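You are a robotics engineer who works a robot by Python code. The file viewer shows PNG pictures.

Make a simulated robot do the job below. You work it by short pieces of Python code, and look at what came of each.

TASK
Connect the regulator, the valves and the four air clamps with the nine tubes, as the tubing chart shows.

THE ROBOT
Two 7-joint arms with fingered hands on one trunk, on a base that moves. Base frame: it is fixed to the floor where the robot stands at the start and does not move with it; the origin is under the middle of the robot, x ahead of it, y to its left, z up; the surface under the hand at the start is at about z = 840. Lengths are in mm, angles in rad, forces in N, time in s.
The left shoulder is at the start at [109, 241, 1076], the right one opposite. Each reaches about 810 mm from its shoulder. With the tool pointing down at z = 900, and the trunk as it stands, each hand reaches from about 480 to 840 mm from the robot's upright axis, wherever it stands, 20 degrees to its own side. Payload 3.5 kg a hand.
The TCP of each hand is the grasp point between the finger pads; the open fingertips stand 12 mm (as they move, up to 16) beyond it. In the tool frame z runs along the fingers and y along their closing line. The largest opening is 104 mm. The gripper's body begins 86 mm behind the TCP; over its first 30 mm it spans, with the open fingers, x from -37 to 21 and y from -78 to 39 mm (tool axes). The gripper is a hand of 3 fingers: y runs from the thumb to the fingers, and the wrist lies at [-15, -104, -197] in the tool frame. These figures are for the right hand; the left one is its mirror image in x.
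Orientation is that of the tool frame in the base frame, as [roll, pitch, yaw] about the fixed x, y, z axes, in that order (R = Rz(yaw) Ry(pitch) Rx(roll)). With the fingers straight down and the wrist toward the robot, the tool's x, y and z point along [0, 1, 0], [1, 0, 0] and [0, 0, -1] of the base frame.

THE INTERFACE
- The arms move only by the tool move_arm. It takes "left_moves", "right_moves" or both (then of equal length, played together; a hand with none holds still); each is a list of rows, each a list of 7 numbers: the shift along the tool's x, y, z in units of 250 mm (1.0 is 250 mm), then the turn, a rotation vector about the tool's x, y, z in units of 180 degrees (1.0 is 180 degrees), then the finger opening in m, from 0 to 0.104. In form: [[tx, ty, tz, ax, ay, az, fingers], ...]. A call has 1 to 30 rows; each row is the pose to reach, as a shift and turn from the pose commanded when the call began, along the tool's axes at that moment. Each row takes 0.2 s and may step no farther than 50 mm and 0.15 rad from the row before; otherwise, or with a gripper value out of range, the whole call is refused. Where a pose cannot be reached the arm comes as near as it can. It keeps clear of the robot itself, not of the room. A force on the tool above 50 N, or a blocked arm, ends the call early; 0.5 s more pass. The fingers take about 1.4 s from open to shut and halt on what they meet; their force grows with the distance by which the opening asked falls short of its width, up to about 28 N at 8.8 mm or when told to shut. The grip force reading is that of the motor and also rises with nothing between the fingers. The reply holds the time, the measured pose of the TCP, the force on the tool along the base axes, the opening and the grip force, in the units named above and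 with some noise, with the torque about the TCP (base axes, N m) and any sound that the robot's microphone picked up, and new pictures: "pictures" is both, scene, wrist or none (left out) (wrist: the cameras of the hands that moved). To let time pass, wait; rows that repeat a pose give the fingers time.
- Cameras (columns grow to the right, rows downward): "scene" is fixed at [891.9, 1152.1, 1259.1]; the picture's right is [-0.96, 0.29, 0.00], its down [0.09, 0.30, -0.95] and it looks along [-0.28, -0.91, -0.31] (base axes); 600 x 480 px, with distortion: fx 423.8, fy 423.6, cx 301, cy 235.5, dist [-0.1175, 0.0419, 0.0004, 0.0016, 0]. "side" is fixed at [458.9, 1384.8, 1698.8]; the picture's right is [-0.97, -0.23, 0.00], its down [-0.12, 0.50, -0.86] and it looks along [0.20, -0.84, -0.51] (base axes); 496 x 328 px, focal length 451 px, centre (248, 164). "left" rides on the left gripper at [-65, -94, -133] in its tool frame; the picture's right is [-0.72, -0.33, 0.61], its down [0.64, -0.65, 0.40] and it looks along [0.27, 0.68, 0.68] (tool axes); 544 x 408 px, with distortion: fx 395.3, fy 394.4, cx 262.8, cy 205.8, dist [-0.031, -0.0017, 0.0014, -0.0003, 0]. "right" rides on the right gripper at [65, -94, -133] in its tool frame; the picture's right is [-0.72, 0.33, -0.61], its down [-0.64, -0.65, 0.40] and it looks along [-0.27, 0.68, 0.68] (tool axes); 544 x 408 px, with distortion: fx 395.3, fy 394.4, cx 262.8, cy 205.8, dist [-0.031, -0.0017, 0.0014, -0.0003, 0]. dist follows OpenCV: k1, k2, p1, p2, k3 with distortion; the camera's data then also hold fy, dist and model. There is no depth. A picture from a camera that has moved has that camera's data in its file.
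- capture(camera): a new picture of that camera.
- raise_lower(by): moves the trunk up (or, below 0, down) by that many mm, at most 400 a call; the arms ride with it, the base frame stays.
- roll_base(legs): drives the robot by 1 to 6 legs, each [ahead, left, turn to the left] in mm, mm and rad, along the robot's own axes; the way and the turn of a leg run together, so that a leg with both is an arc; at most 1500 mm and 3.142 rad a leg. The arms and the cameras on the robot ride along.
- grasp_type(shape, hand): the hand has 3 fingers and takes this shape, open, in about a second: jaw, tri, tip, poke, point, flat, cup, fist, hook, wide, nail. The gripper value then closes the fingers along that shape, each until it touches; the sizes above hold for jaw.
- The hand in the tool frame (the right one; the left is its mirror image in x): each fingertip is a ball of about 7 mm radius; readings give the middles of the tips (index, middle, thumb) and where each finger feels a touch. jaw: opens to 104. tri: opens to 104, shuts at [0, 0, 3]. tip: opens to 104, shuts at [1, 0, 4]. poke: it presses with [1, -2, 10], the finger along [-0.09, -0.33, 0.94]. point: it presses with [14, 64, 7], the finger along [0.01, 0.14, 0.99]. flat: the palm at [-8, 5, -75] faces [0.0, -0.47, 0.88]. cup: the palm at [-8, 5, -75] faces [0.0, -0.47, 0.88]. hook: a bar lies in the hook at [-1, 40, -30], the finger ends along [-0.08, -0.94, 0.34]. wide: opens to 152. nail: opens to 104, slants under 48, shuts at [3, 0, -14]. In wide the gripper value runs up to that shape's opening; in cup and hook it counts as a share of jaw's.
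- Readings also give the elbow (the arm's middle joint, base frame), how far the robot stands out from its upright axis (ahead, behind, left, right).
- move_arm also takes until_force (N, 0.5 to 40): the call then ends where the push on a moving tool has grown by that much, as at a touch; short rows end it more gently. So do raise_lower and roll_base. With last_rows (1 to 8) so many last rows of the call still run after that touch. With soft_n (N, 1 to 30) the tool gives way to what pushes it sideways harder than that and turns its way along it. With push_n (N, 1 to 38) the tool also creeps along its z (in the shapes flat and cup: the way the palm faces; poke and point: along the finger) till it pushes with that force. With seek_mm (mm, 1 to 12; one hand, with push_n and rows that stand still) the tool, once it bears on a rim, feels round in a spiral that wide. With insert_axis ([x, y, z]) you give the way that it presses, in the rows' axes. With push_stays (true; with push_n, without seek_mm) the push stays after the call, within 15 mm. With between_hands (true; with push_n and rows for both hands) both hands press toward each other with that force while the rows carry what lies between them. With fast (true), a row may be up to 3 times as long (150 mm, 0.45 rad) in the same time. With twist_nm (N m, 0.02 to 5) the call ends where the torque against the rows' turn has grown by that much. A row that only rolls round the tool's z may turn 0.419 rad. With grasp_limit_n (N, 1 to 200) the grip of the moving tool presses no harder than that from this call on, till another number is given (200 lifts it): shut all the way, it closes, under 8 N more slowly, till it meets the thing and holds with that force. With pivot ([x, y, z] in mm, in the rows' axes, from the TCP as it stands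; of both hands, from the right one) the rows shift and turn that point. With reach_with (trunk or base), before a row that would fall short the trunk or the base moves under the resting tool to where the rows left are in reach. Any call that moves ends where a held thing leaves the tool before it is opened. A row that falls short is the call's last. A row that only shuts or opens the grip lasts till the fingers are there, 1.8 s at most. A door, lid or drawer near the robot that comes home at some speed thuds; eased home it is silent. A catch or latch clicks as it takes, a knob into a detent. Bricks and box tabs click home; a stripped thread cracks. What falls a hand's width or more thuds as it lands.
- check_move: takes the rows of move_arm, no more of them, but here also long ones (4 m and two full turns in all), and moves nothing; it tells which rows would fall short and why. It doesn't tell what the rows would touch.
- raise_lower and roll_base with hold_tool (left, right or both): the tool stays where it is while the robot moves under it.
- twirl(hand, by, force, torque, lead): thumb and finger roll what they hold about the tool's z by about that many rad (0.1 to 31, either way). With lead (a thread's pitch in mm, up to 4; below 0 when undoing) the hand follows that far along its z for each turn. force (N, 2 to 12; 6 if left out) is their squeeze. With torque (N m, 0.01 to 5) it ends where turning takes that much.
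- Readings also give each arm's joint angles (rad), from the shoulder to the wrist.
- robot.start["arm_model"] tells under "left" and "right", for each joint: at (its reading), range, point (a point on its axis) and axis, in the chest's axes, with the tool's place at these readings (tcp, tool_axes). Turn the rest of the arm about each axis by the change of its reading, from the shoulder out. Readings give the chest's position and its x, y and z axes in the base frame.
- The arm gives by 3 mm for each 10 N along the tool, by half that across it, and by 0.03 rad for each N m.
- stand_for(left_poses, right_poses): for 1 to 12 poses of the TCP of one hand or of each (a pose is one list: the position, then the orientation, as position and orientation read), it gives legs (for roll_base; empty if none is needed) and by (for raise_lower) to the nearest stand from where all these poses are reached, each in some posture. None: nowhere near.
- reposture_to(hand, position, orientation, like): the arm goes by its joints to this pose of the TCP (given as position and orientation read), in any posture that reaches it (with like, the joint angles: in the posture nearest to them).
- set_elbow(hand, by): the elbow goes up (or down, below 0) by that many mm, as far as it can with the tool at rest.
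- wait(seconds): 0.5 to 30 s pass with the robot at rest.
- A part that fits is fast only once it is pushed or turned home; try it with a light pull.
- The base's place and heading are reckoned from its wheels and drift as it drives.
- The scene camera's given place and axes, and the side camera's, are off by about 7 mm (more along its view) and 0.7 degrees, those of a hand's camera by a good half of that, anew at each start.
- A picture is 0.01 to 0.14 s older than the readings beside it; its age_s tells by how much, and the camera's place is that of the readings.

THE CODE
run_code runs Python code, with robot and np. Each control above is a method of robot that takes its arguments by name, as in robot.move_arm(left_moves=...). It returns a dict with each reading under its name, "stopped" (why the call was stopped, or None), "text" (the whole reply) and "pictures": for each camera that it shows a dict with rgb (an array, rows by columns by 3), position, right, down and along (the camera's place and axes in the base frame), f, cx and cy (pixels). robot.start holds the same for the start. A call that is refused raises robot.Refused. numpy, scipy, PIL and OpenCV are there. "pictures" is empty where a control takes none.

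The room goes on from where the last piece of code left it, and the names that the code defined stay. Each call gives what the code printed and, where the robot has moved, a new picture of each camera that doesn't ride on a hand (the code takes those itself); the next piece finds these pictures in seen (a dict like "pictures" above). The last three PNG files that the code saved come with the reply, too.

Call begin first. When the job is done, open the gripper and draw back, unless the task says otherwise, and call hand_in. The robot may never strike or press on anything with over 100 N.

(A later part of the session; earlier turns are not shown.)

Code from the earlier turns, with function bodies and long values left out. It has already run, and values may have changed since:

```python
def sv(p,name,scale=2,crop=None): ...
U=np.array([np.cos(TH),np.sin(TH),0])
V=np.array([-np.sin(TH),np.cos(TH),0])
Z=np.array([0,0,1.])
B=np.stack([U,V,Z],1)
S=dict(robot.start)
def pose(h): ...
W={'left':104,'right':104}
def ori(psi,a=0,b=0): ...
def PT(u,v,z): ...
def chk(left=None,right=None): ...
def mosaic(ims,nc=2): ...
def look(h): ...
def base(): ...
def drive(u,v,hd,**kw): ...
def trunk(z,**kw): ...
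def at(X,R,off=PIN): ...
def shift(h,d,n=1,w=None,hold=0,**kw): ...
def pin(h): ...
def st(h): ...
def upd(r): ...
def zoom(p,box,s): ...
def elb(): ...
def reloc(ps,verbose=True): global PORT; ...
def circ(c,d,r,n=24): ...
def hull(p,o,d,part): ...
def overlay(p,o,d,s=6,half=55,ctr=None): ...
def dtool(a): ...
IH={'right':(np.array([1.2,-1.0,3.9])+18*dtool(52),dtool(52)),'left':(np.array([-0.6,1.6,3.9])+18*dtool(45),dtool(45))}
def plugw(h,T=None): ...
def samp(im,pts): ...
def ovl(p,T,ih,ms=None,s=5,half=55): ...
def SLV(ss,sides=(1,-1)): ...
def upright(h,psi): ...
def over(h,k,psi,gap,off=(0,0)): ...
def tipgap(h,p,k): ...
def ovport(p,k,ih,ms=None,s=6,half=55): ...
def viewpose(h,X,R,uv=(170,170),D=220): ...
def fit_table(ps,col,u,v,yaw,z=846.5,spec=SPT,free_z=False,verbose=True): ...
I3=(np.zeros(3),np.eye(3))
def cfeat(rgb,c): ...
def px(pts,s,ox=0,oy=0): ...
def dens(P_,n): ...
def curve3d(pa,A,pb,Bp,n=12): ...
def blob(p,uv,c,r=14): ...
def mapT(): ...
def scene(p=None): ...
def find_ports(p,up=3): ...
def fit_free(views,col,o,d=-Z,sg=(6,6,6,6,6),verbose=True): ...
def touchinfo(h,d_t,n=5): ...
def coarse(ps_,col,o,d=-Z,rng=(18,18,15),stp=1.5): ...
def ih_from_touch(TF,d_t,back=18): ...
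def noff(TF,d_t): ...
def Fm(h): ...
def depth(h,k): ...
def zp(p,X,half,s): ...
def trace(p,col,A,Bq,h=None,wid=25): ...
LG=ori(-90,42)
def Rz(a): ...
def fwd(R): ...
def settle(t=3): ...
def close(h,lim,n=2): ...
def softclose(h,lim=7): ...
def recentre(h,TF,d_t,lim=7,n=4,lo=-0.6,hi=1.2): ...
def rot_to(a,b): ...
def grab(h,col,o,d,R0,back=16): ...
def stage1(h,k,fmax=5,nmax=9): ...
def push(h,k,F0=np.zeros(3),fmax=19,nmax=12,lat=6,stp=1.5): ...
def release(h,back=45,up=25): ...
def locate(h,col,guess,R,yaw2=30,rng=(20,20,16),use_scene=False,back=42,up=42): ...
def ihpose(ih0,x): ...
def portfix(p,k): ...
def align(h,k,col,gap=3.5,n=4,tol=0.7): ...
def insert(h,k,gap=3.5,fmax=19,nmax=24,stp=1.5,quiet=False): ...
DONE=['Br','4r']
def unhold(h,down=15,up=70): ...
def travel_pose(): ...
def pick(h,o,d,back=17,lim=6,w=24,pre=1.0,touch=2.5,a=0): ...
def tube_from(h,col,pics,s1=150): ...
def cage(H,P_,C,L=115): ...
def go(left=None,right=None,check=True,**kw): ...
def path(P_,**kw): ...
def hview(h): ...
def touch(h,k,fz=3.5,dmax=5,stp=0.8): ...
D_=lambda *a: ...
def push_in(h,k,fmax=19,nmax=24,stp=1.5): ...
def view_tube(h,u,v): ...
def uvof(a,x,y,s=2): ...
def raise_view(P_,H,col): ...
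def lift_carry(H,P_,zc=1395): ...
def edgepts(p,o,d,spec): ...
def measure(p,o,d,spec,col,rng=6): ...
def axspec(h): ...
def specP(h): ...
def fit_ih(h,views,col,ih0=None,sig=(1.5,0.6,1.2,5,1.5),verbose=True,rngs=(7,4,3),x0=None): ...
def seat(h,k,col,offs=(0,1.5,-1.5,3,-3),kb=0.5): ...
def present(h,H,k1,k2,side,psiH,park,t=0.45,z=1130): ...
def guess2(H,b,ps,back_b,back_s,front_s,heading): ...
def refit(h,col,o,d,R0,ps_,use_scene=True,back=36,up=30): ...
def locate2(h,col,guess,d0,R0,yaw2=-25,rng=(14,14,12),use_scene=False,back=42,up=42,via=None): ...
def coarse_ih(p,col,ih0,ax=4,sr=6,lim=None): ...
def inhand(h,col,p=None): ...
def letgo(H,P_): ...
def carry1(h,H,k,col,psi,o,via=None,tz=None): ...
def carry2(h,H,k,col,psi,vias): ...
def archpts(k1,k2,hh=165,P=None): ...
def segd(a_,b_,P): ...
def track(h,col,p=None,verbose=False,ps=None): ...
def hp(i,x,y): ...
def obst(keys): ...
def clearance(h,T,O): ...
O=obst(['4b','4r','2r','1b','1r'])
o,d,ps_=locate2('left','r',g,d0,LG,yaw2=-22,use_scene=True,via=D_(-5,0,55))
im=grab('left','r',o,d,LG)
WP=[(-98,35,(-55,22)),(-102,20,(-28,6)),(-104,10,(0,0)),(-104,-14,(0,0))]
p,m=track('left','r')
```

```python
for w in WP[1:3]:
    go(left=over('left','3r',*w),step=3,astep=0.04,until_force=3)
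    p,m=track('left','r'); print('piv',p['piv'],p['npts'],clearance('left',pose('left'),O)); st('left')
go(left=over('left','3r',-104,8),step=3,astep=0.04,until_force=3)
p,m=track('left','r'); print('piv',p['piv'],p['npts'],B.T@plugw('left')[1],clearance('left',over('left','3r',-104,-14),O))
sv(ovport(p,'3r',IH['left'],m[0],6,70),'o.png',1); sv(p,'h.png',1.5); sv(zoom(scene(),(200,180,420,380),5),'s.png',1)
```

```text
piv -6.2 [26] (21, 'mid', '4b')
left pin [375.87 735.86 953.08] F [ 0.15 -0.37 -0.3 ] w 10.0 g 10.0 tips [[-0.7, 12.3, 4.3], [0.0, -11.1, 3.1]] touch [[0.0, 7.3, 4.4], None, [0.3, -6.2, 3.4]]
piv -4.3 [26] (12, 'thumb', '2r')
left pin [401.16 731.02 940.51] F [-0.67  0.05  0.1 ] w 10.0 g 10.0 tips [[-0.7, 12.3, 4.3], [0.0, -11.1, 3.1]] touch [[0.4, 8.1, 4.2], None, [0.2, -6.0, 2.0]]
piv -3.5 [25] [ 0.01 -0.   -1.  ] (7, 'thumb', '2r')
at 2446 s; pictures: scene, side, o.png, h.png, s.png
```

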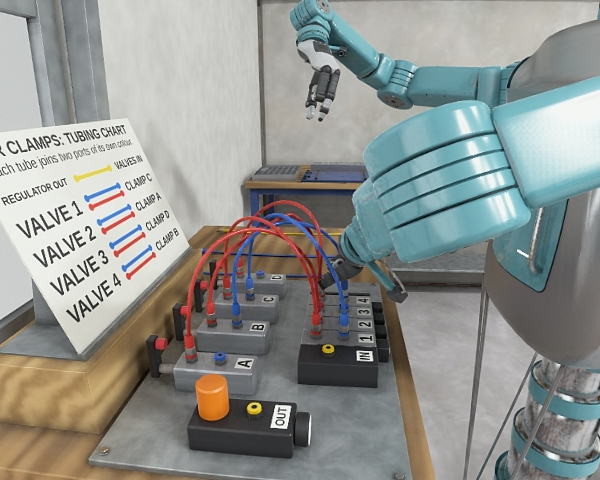

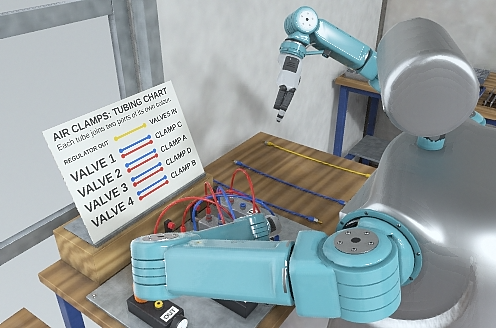

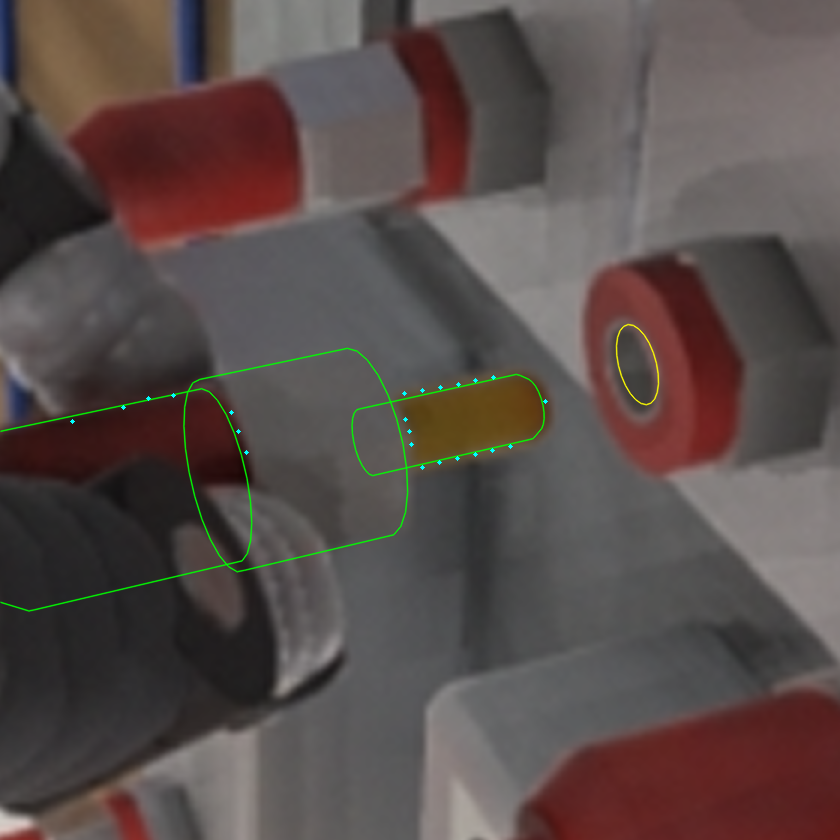

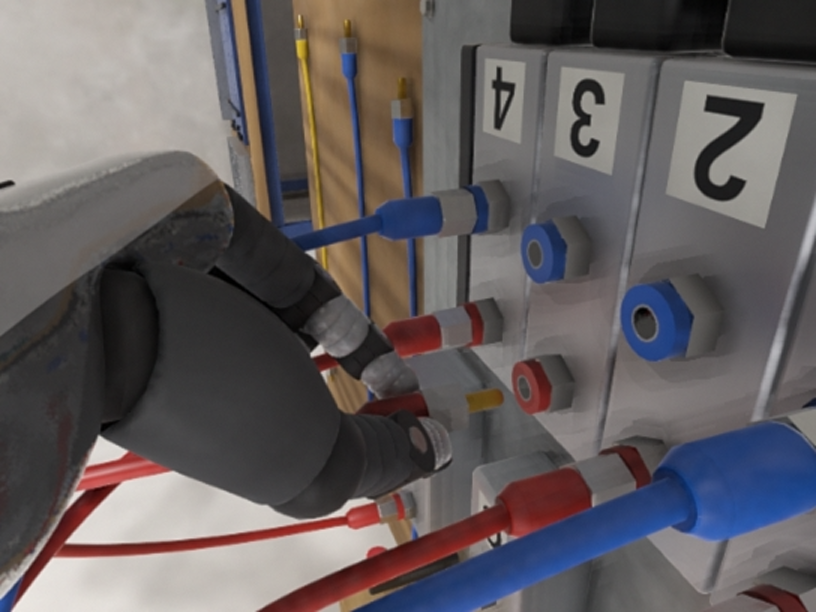

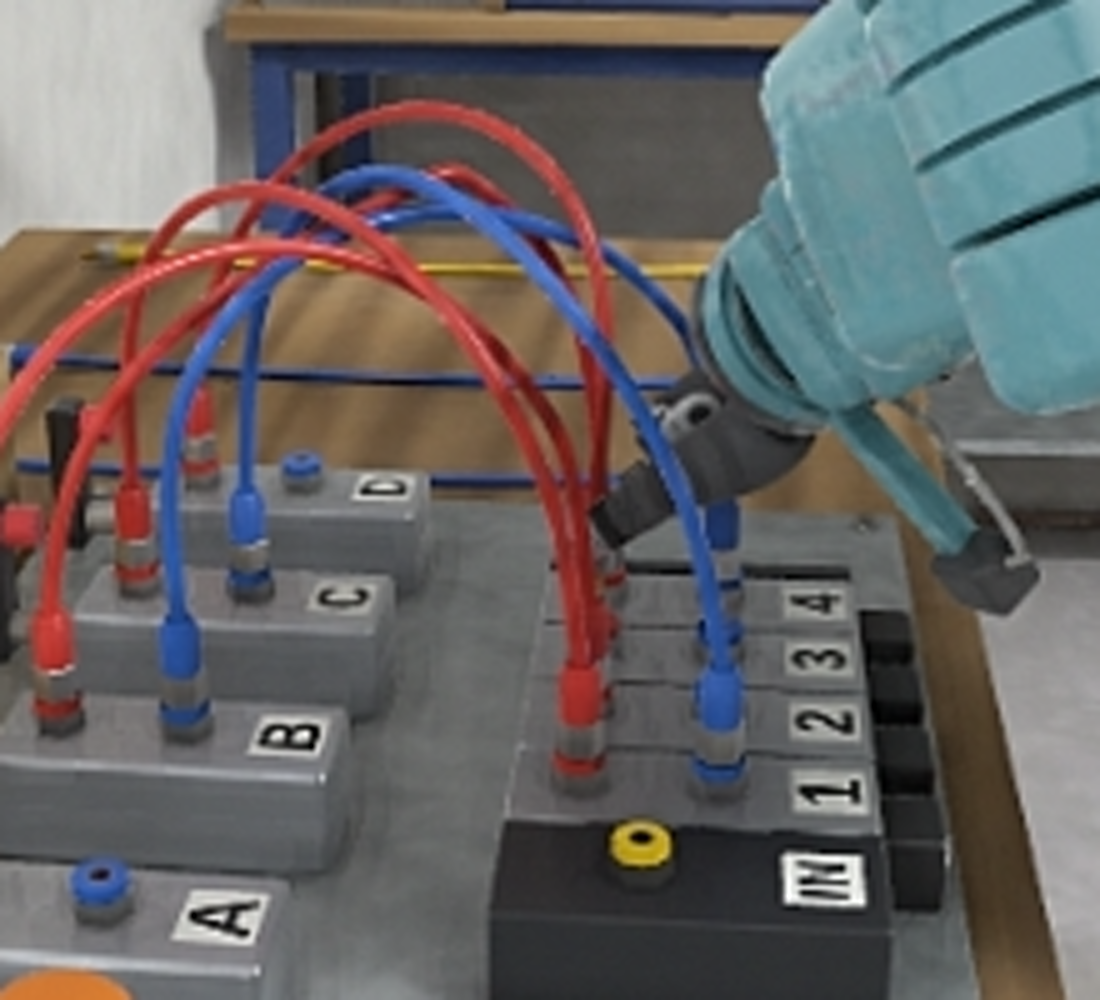

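```python
why=seat('left','3r','r'); st('left')
```

```text
align err [-0.56 -0.48 -5.75] dl [0.37 0.09 0.42] ['3r', '3b', '2b'] axis [ 0.02 -0.  ] piv -3.4 [26]
 align err [-0.2   1.21  0.61] dl [ 0.23  0.48 -0.42] ['3b', '2b'] axis [ 0.02 -0.01] piv -3.3 [26]
 align err [ 0.16 -0.08 -0.25] dl [ 0.01  0.02 -0.05] ['3r', '3b', '2b'] axis [0.   0.01] piv -4.2 [26]
 tip y -0.2 toward camera 0.1 hv [ 0.66 -0.75]
>> heard: snap
c2.5 d-0.8 F(0.1,-0.0,-0.0) | c4.0 d-1.3 F(-0.1,-0.4,0.8) | c5.5 d1.1 F(0.0,0.5,0.9) | c7.0 d3.3 F(0.1,0.5,1.7) | c8.5 d2.8 F(-0.0,0.1,2.6) | c10.0 d4.5 F(-0.5,0.1,4.4) | c11.5 d6.9 F(-0.3,-0.8,3.2) | c13.0 d7.3 F(-0.0,0.3,5.2) | c14.5 d9.3 F(-0.2,1.4,8.5) | c16.0 d8.6 F(-0.4,0.7,8.9) | c17.5 d9.1 F(-0.4,0.9,10.4) | c19.0 d9.8 F(-0.1,0.7,10.6) | c20.5 d9.9 F(-0.3,1.2,12.7) | c22.0 d13.7 F(1.1,-0.3,10.3) | c23.5 d14.1 F(-0.8,1.2,13.3)
-> snap end [-0.65  0.36] lat [-0.24  1.24]
left pin [401.17 730.34 917.73] F [-0.13  1.35 13.7 ] w 9.1 g 21.6 tips [[-1.1, 9.7, 3.5], [-0.2, -10.7, 2.4]] touch [[0.4, 6.6, 4.2], None, [0.1, -6.7, 2.6]]
at 2464 s; pictures: scene, side, o.png
```

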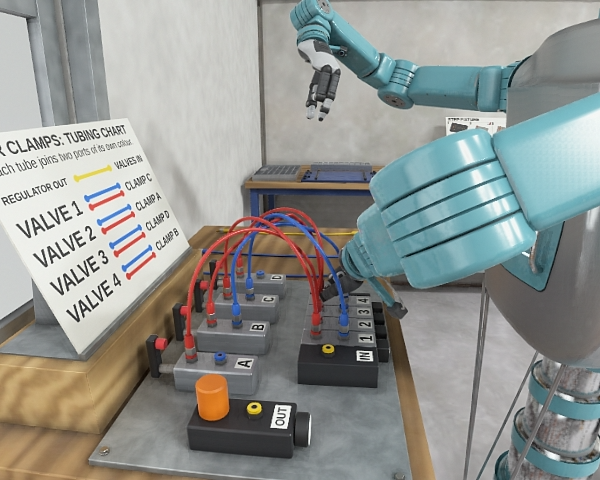

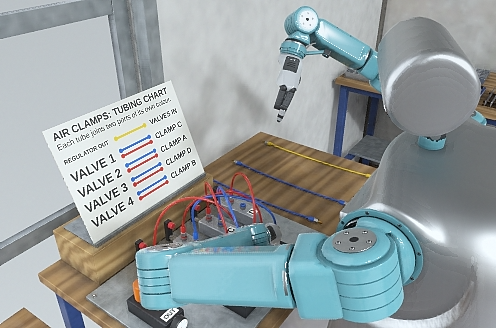

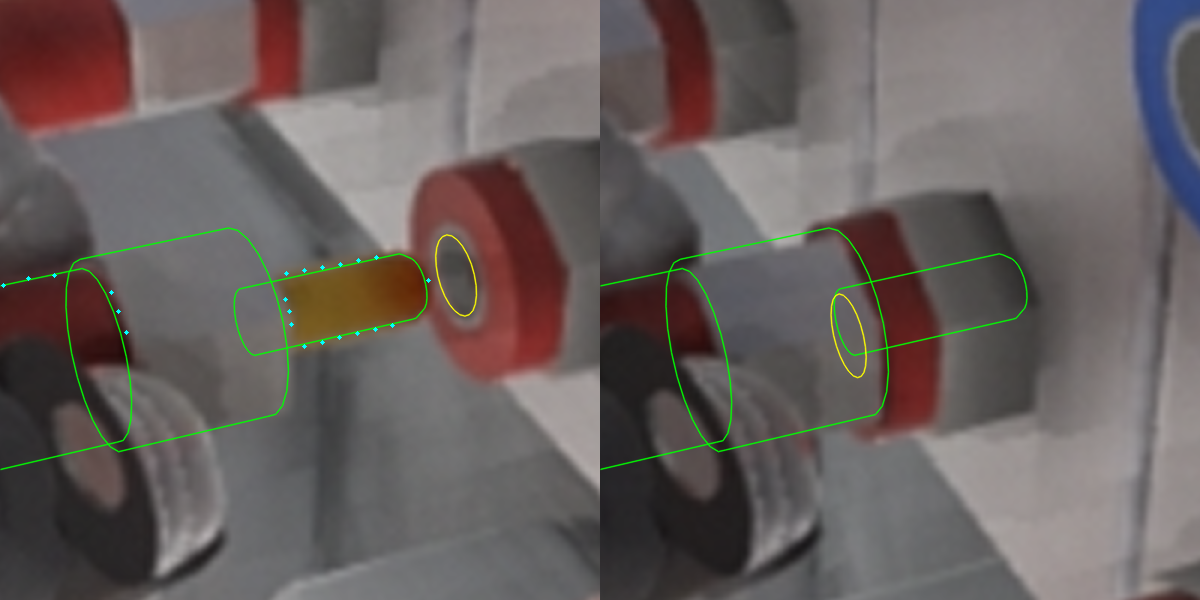

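```python
shift('left',Z*6,n=2,hold=1); shift('left',[0,0,0],w=21,hold=2,grasp_limit_n=10); st('left')
shift('left',D_(-22,4,8),n=5,until_force=4); shift('left',D_(-55,22,25),n=8,until_force=4); DONE.append('3r')
settle(1); st('left')
sv(look('left'),'h.png',1.5); sv(zoom(scene(),(180,180,400,380),5),'s.png',1)
```

```text
left pin [402.02 729.84 918.02] F [-0.76  0.01 -0.4 ] w 23.0 g 0.0 tips [[0.3, 17.7, 3.9], [0.3, -18.2, 3.2]] touch [None, None, [-0.9, -35.8, -13.8]]
left pin [324.75 757.26 950.72] F [-1.02  0.12  0.2 ] w 23.0 g 0.0 tips [[0.3, 17.7, 3.9], [0.3, -18.2, 3.2]] touch None
at 2474 s; pictures: scene, side, h.png, s.png
```

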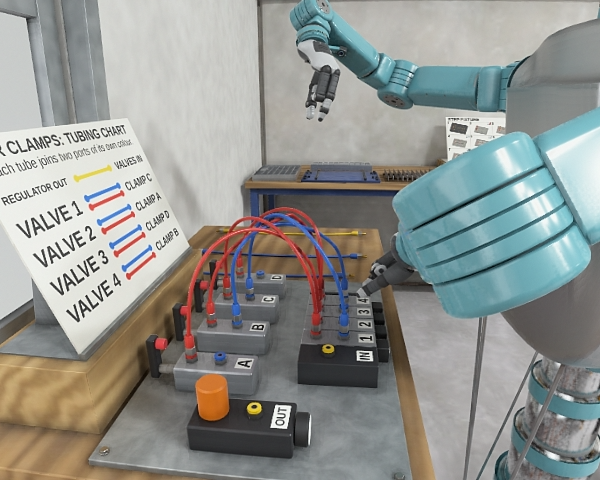

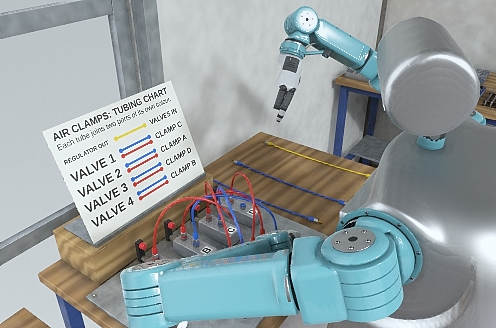

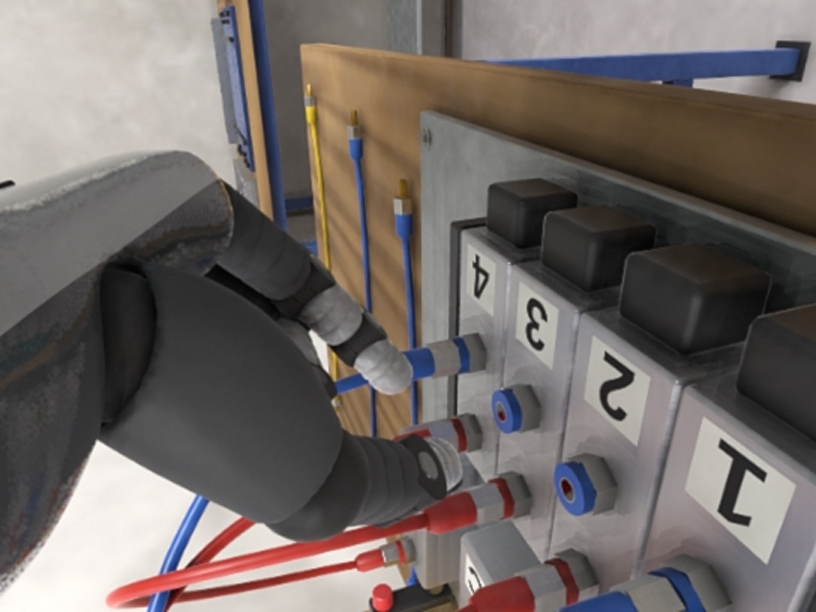

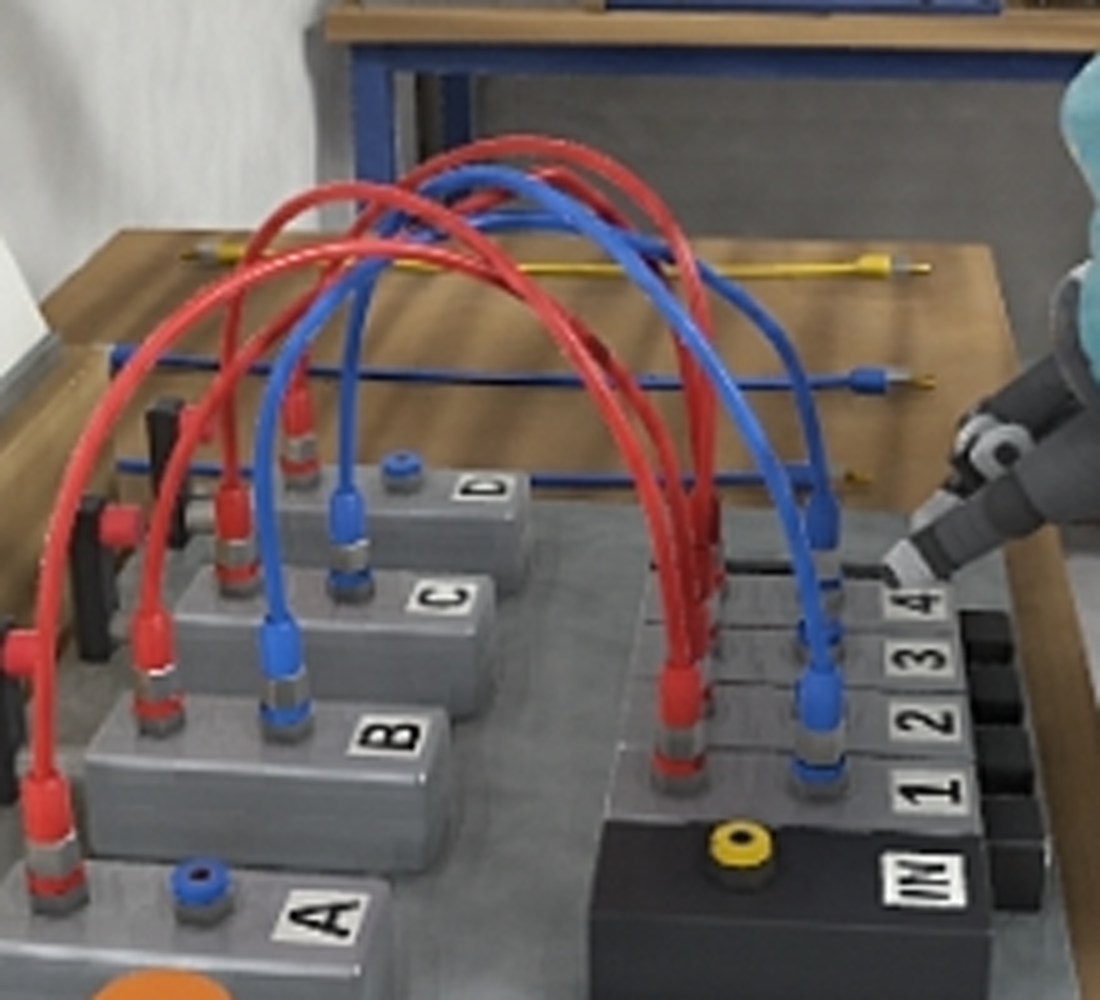

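```python
u0,v0,hd=base(); drive(u0-70,v0,hd)
go(left=at(PT(275,820,1050),ori(-90,25)),step=15,until_force=3)
go(left=at(PT(295,900,1160),ori(-75,5)),step=20,until_force=3)
travel_pose(); drive(-25,450,0); trunk(1262); elb()
a=view_tube('left',355,475); elb()
sv(a,'h.png',2)
```

```text
base [-102.6  784.8    3.4]
right off by 4.2 0.003
base [-26.6 447.5   0.5]
elbows [ 226.45  911.44 1242.6 ] [ 254.45    8.41 1202.6 ]
elbows [ 264.68  817.3  1126.3 ] [ 254.45    8.41 1202.6 ]
at 2506 s; pictures: scene, side, h.png
```

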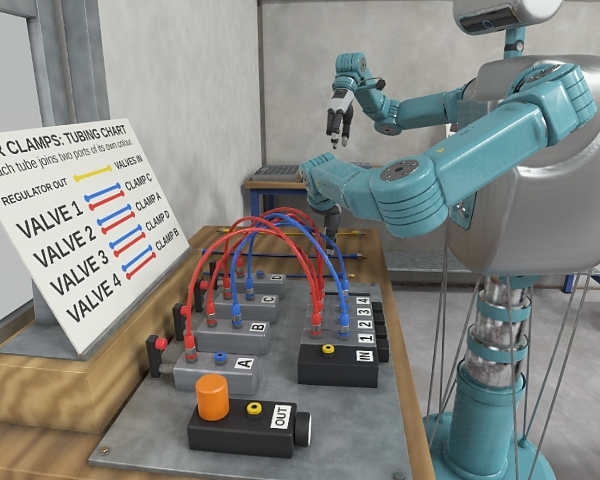

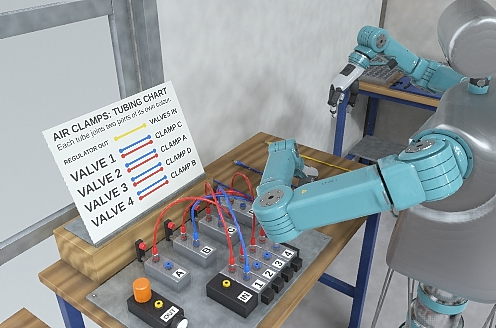

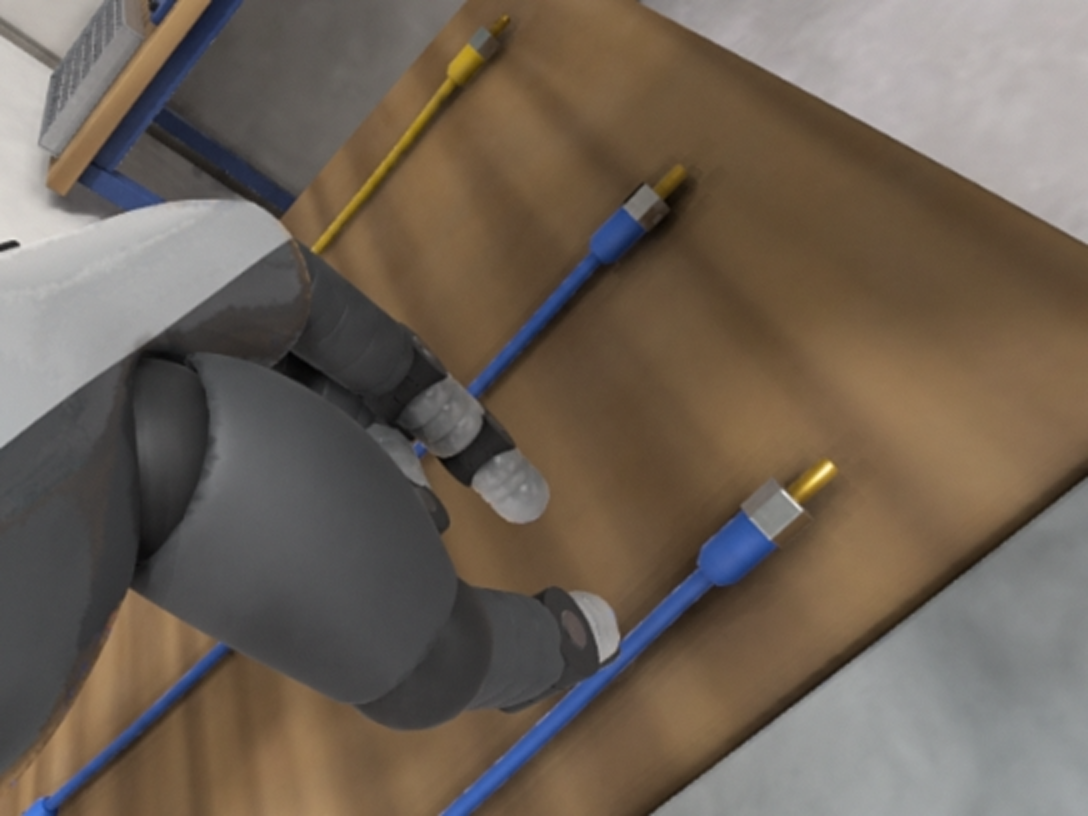

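```python
upd(robot.set_elbow(hand='left',by=60)); elb()
q=uvof(a,790,495); print(q, uvof(a,657,192), uvof(a,491,35))
(o,d),x,ms=fit_table([a],'b',q[0],q[1],180)
sv(ovl(a,I3,(o,d),ms[0],5,60),'f.png',1)
ok=pick('left',o,d); print(ok); elb()
if ok: C=raise_view('left','right','b')
```

```text
elbows [ 288.67  821.83 1186.  ] [ 254.45    8.41 1202.6 ]
[358.73 466.43 846.5 ] [328.19 331.29 846.5 ] [332.89 129.16 846.5 ]
plug u,v,yaw,z,el,bias [358.14 467.57 184.47 846.5    0.     0.6   -0.11] pts [29] rms 0.13
left pin [375.03 468.66 847.1 ] F [0.42 0.82 3.6 ] w 25.4 g 0.2 tips [[-0.4, 19.0, 4.2], [-0.2, -19.8, 3.0]] touch [None, None, [-4.9, -23.1, 12.0]]
left pin [375.25 468.64 847.6 ] F [0.42 0.82 2.1 ] w 8.6 g 6.3 tips [[-1.3, 10.7, 4.1], [0.0, -14.2, 2.5]] touch [[-1.2, 6.2, 5.4], None, [-1.8, -12.0, 9.0]]
left pin [375.26 469.4  859.3 ] F [ 1.09  0.77 -0.2 ] w 9.4 g 6.3 tips [[-1.3, 10.7, 4.1], [0.4, -11.2, 2.8]] touch [[-1.3, 7.8, 5.0], None, [-1.0, -7.1, 3.9]]
True
elbows [ 280.51  819.31 1158.  ] [ 254.82   11.17 1202.8 ]
left pin [393.73 470.02 977.3 ] F [ 0.89 -0.06 -0.9 ] w 10.5 g 6.6 tips [[-1.3, 10.7, 4.1], [0.4, -11.2, 2.8]] touch [[-1.1, 6.2, 4.5], None, [-1.2, -6.7, 3.8]]
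tube [-0.41, -0.0008, 0.105, 3.0] score 0.76
elbows [ 293.4   830.28 1214.  ] [ 318.97  172.49 1167.9 ]
at 2531 s; pictures: scene, side, f.png, o.png
```

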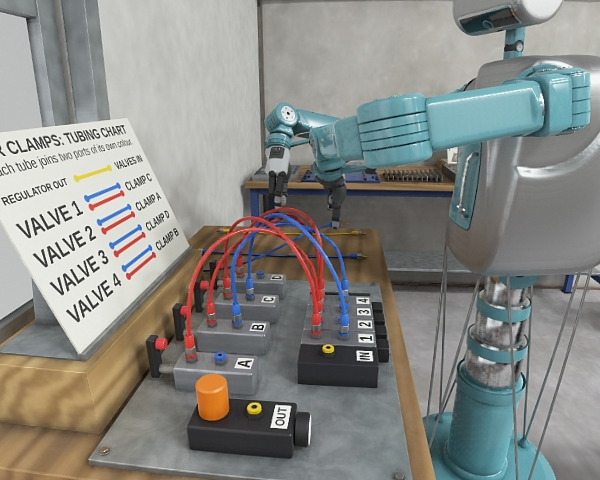

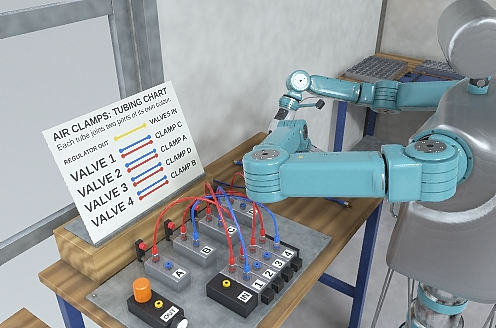

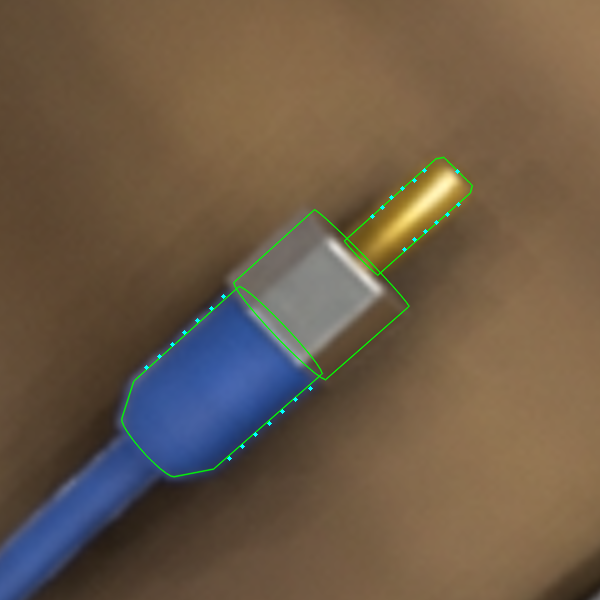

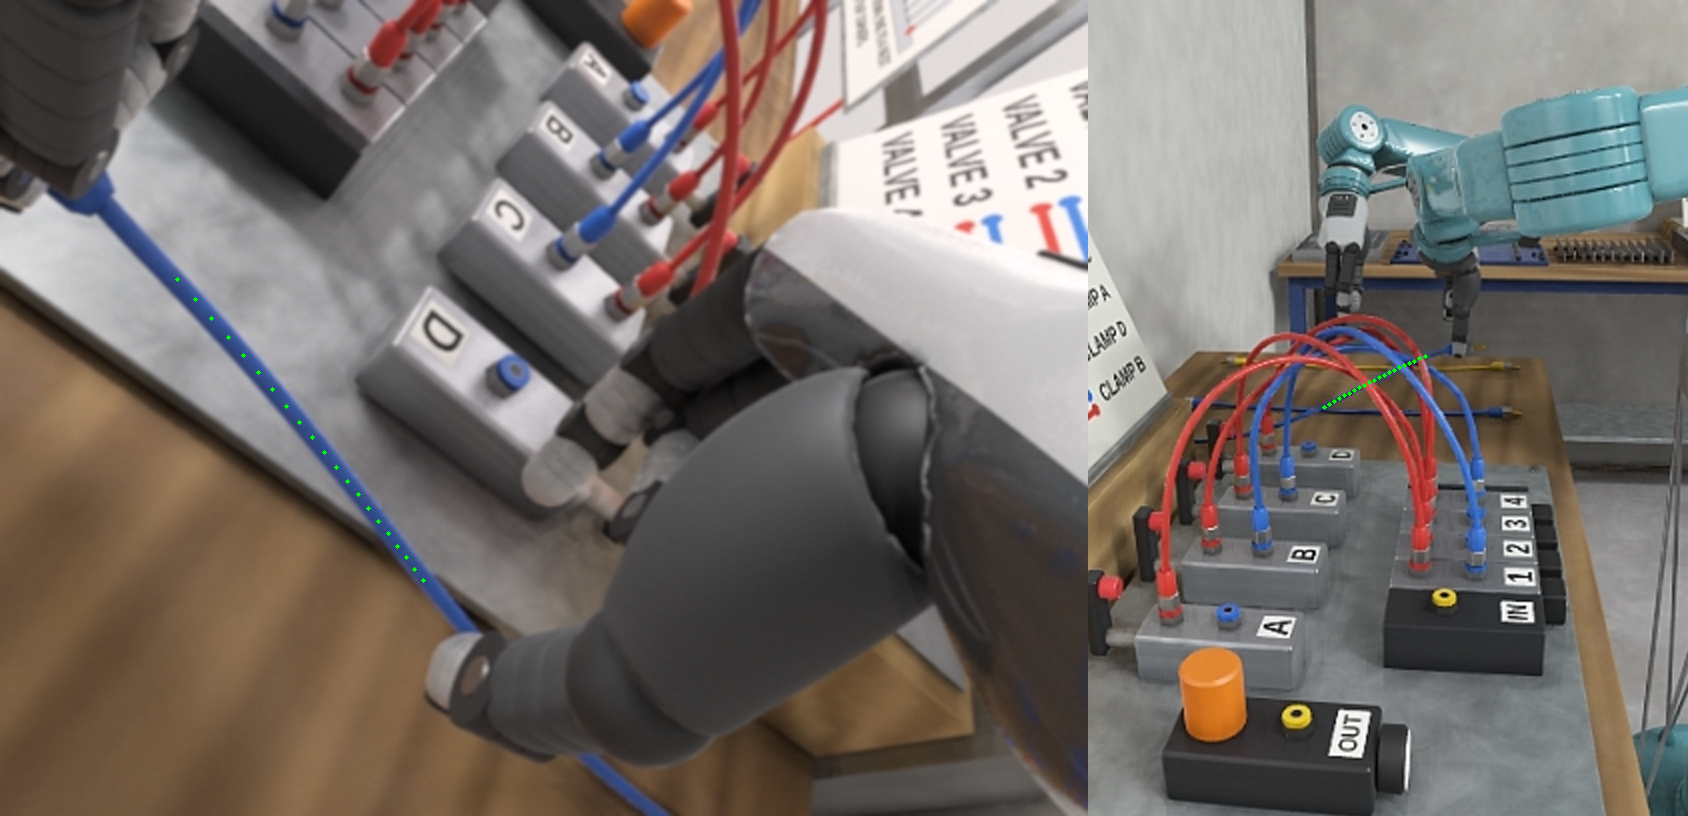

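```python
C=C-V*2-Z*1
im=cage('right','left',C); sv(im,'o.png',1.5)
```

```text
right pin [511.97 480.65 910.3 ] F [ 0.45 -0.03 -0.3 ] w 0.1 g 7.3 tips [[2.3, 3.9, 3.8], [-0.5, -4.2, 4.0]] touch None
at 2539 s; pictures: scene, side, o.png
```

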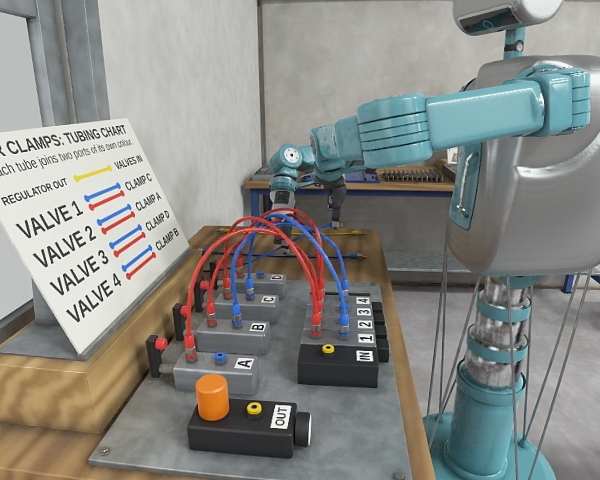

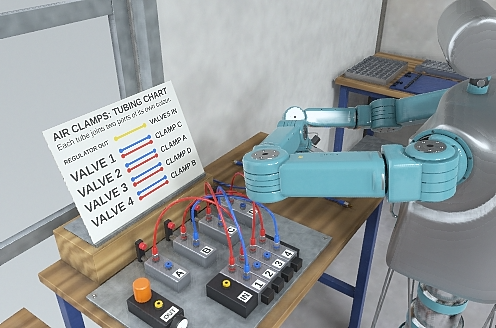

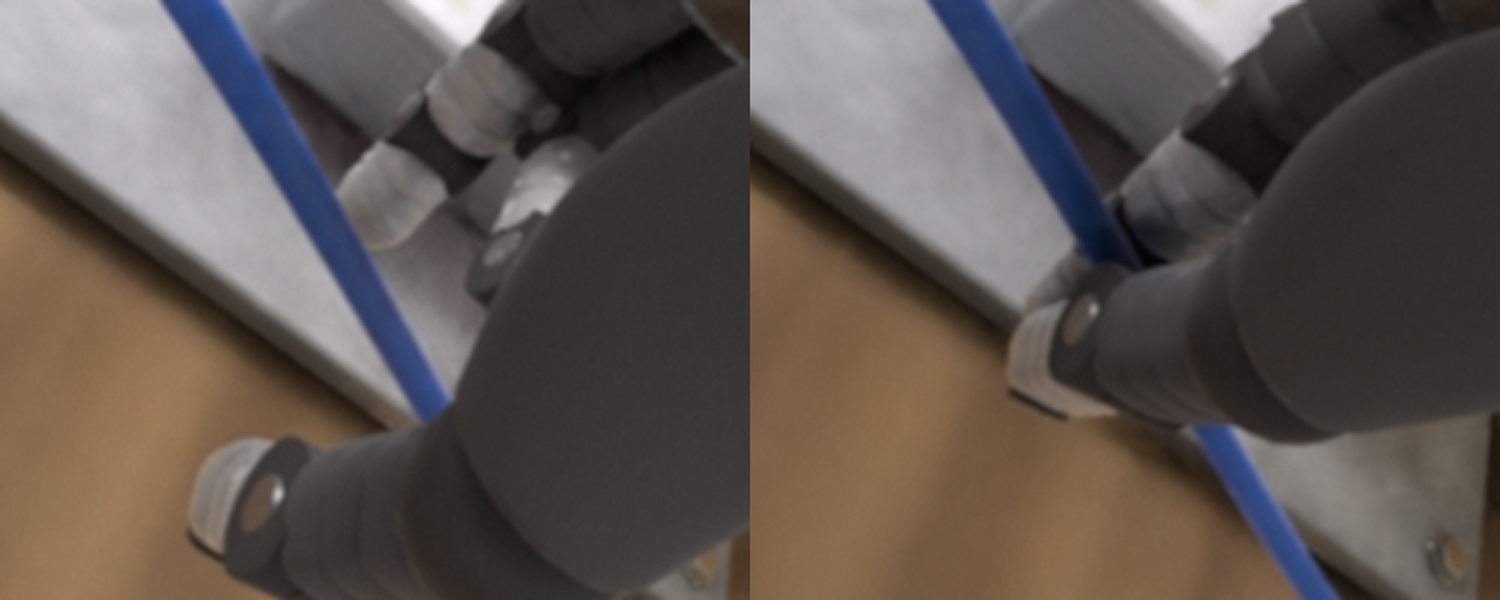

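```python
def letgo(H,P_):
    shift(H,Z*10,n=2); shift(P_,[0,0,0],w=34,hold=2)
    shift(P_,Z*30-U*45,n=5)
letgo('right','left')
X=pin('right'); go(right=at(PT(X[0]-10,X[1]-35,1040),pose('right')[1]),step=10,until_force=3)
lift_carry('right','left',zc=1400)
sv(scene(),'s.png',2); elb()
```

```text
right pin [ 444.64  425.69 1400.3 ] F [-0.44 -0.51  0.2 ] w 0.1 g 6.4 tips [[1.5, 4.7, 3.6], [-0.5, -4.2, 4.0]] touch None
left pin [ 352.8   607.25 1205.4 ] F [ 0.18  0.08 -0.6 ] w 35.8 g 0.2 tips [[-0.6, 24.1, 3.6], [-0.2, -25.1, 3.4]] touch None
elbows [ 204.84  922.84 1276.9 ] [ 300.95  189.6  1432.8 ]
at 2577 s; pictures: scene, side, s.png
```

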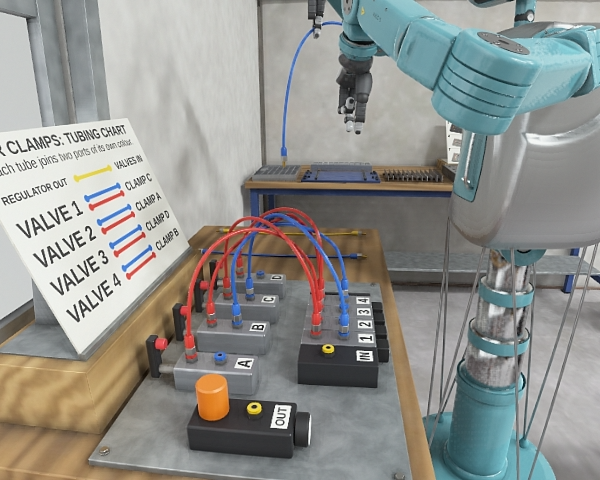

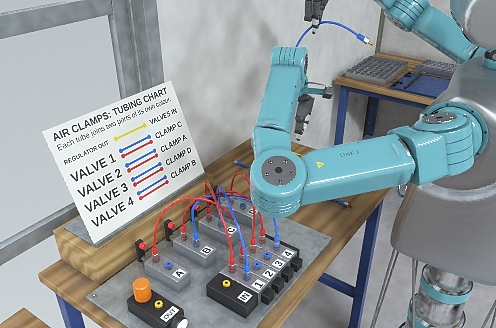

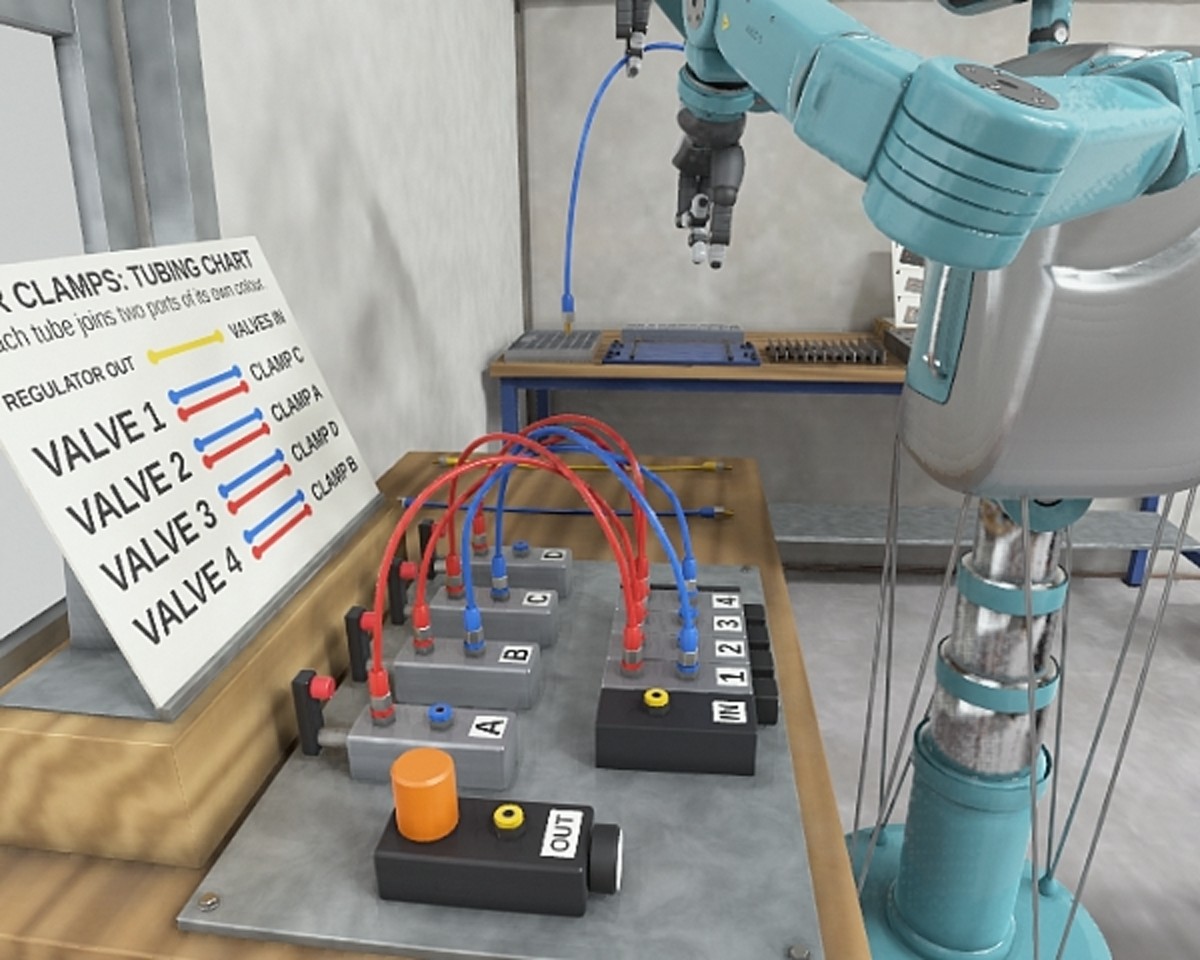

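```python
drive(-25,868,4)
go(right=at(PT(450,895,1360),ori(115,0)),step=8,until_force=3)
go(right=at(PT(465,900,1285),ori(122,0)),step=8,until_force=3); st('right')
W['left']=30
go(left=at(PT(420,1000,1040),ori(-105,42)),step=20,until_force=4); elb()
settle(8)
a=look('left'); b=look('right'); ps=scene(); reloc([a,b])
sv(ps,'s.png',2); sv(mosaic([a,b]),'h.png',1.5)
```

```text
base [-25.7 855.7   4.3]
right pin [ 465.04  897.92 1284.6 ] F [ 0.29  0.34 -1.5 ] w 0.1 g 7.3 tips [[1.5, 4.7, 3.6], [-0.5, -4.2, 4.0]] touch None
elbows [ 130.5  1335.93 1188.4 ] [ 329.21  664.14 1373.6 ]
map shift [-18.81  25.76] mrad 49.9
  left {'Ab': [0.5, -0.3], 'IN': [-0.1, -0.6], 'OUT': [0.2, -0.0]}
  right {'OUT': [-0.9, 0.5]}
at 2617 s; pictures: scene, side, s.png, h.png
```

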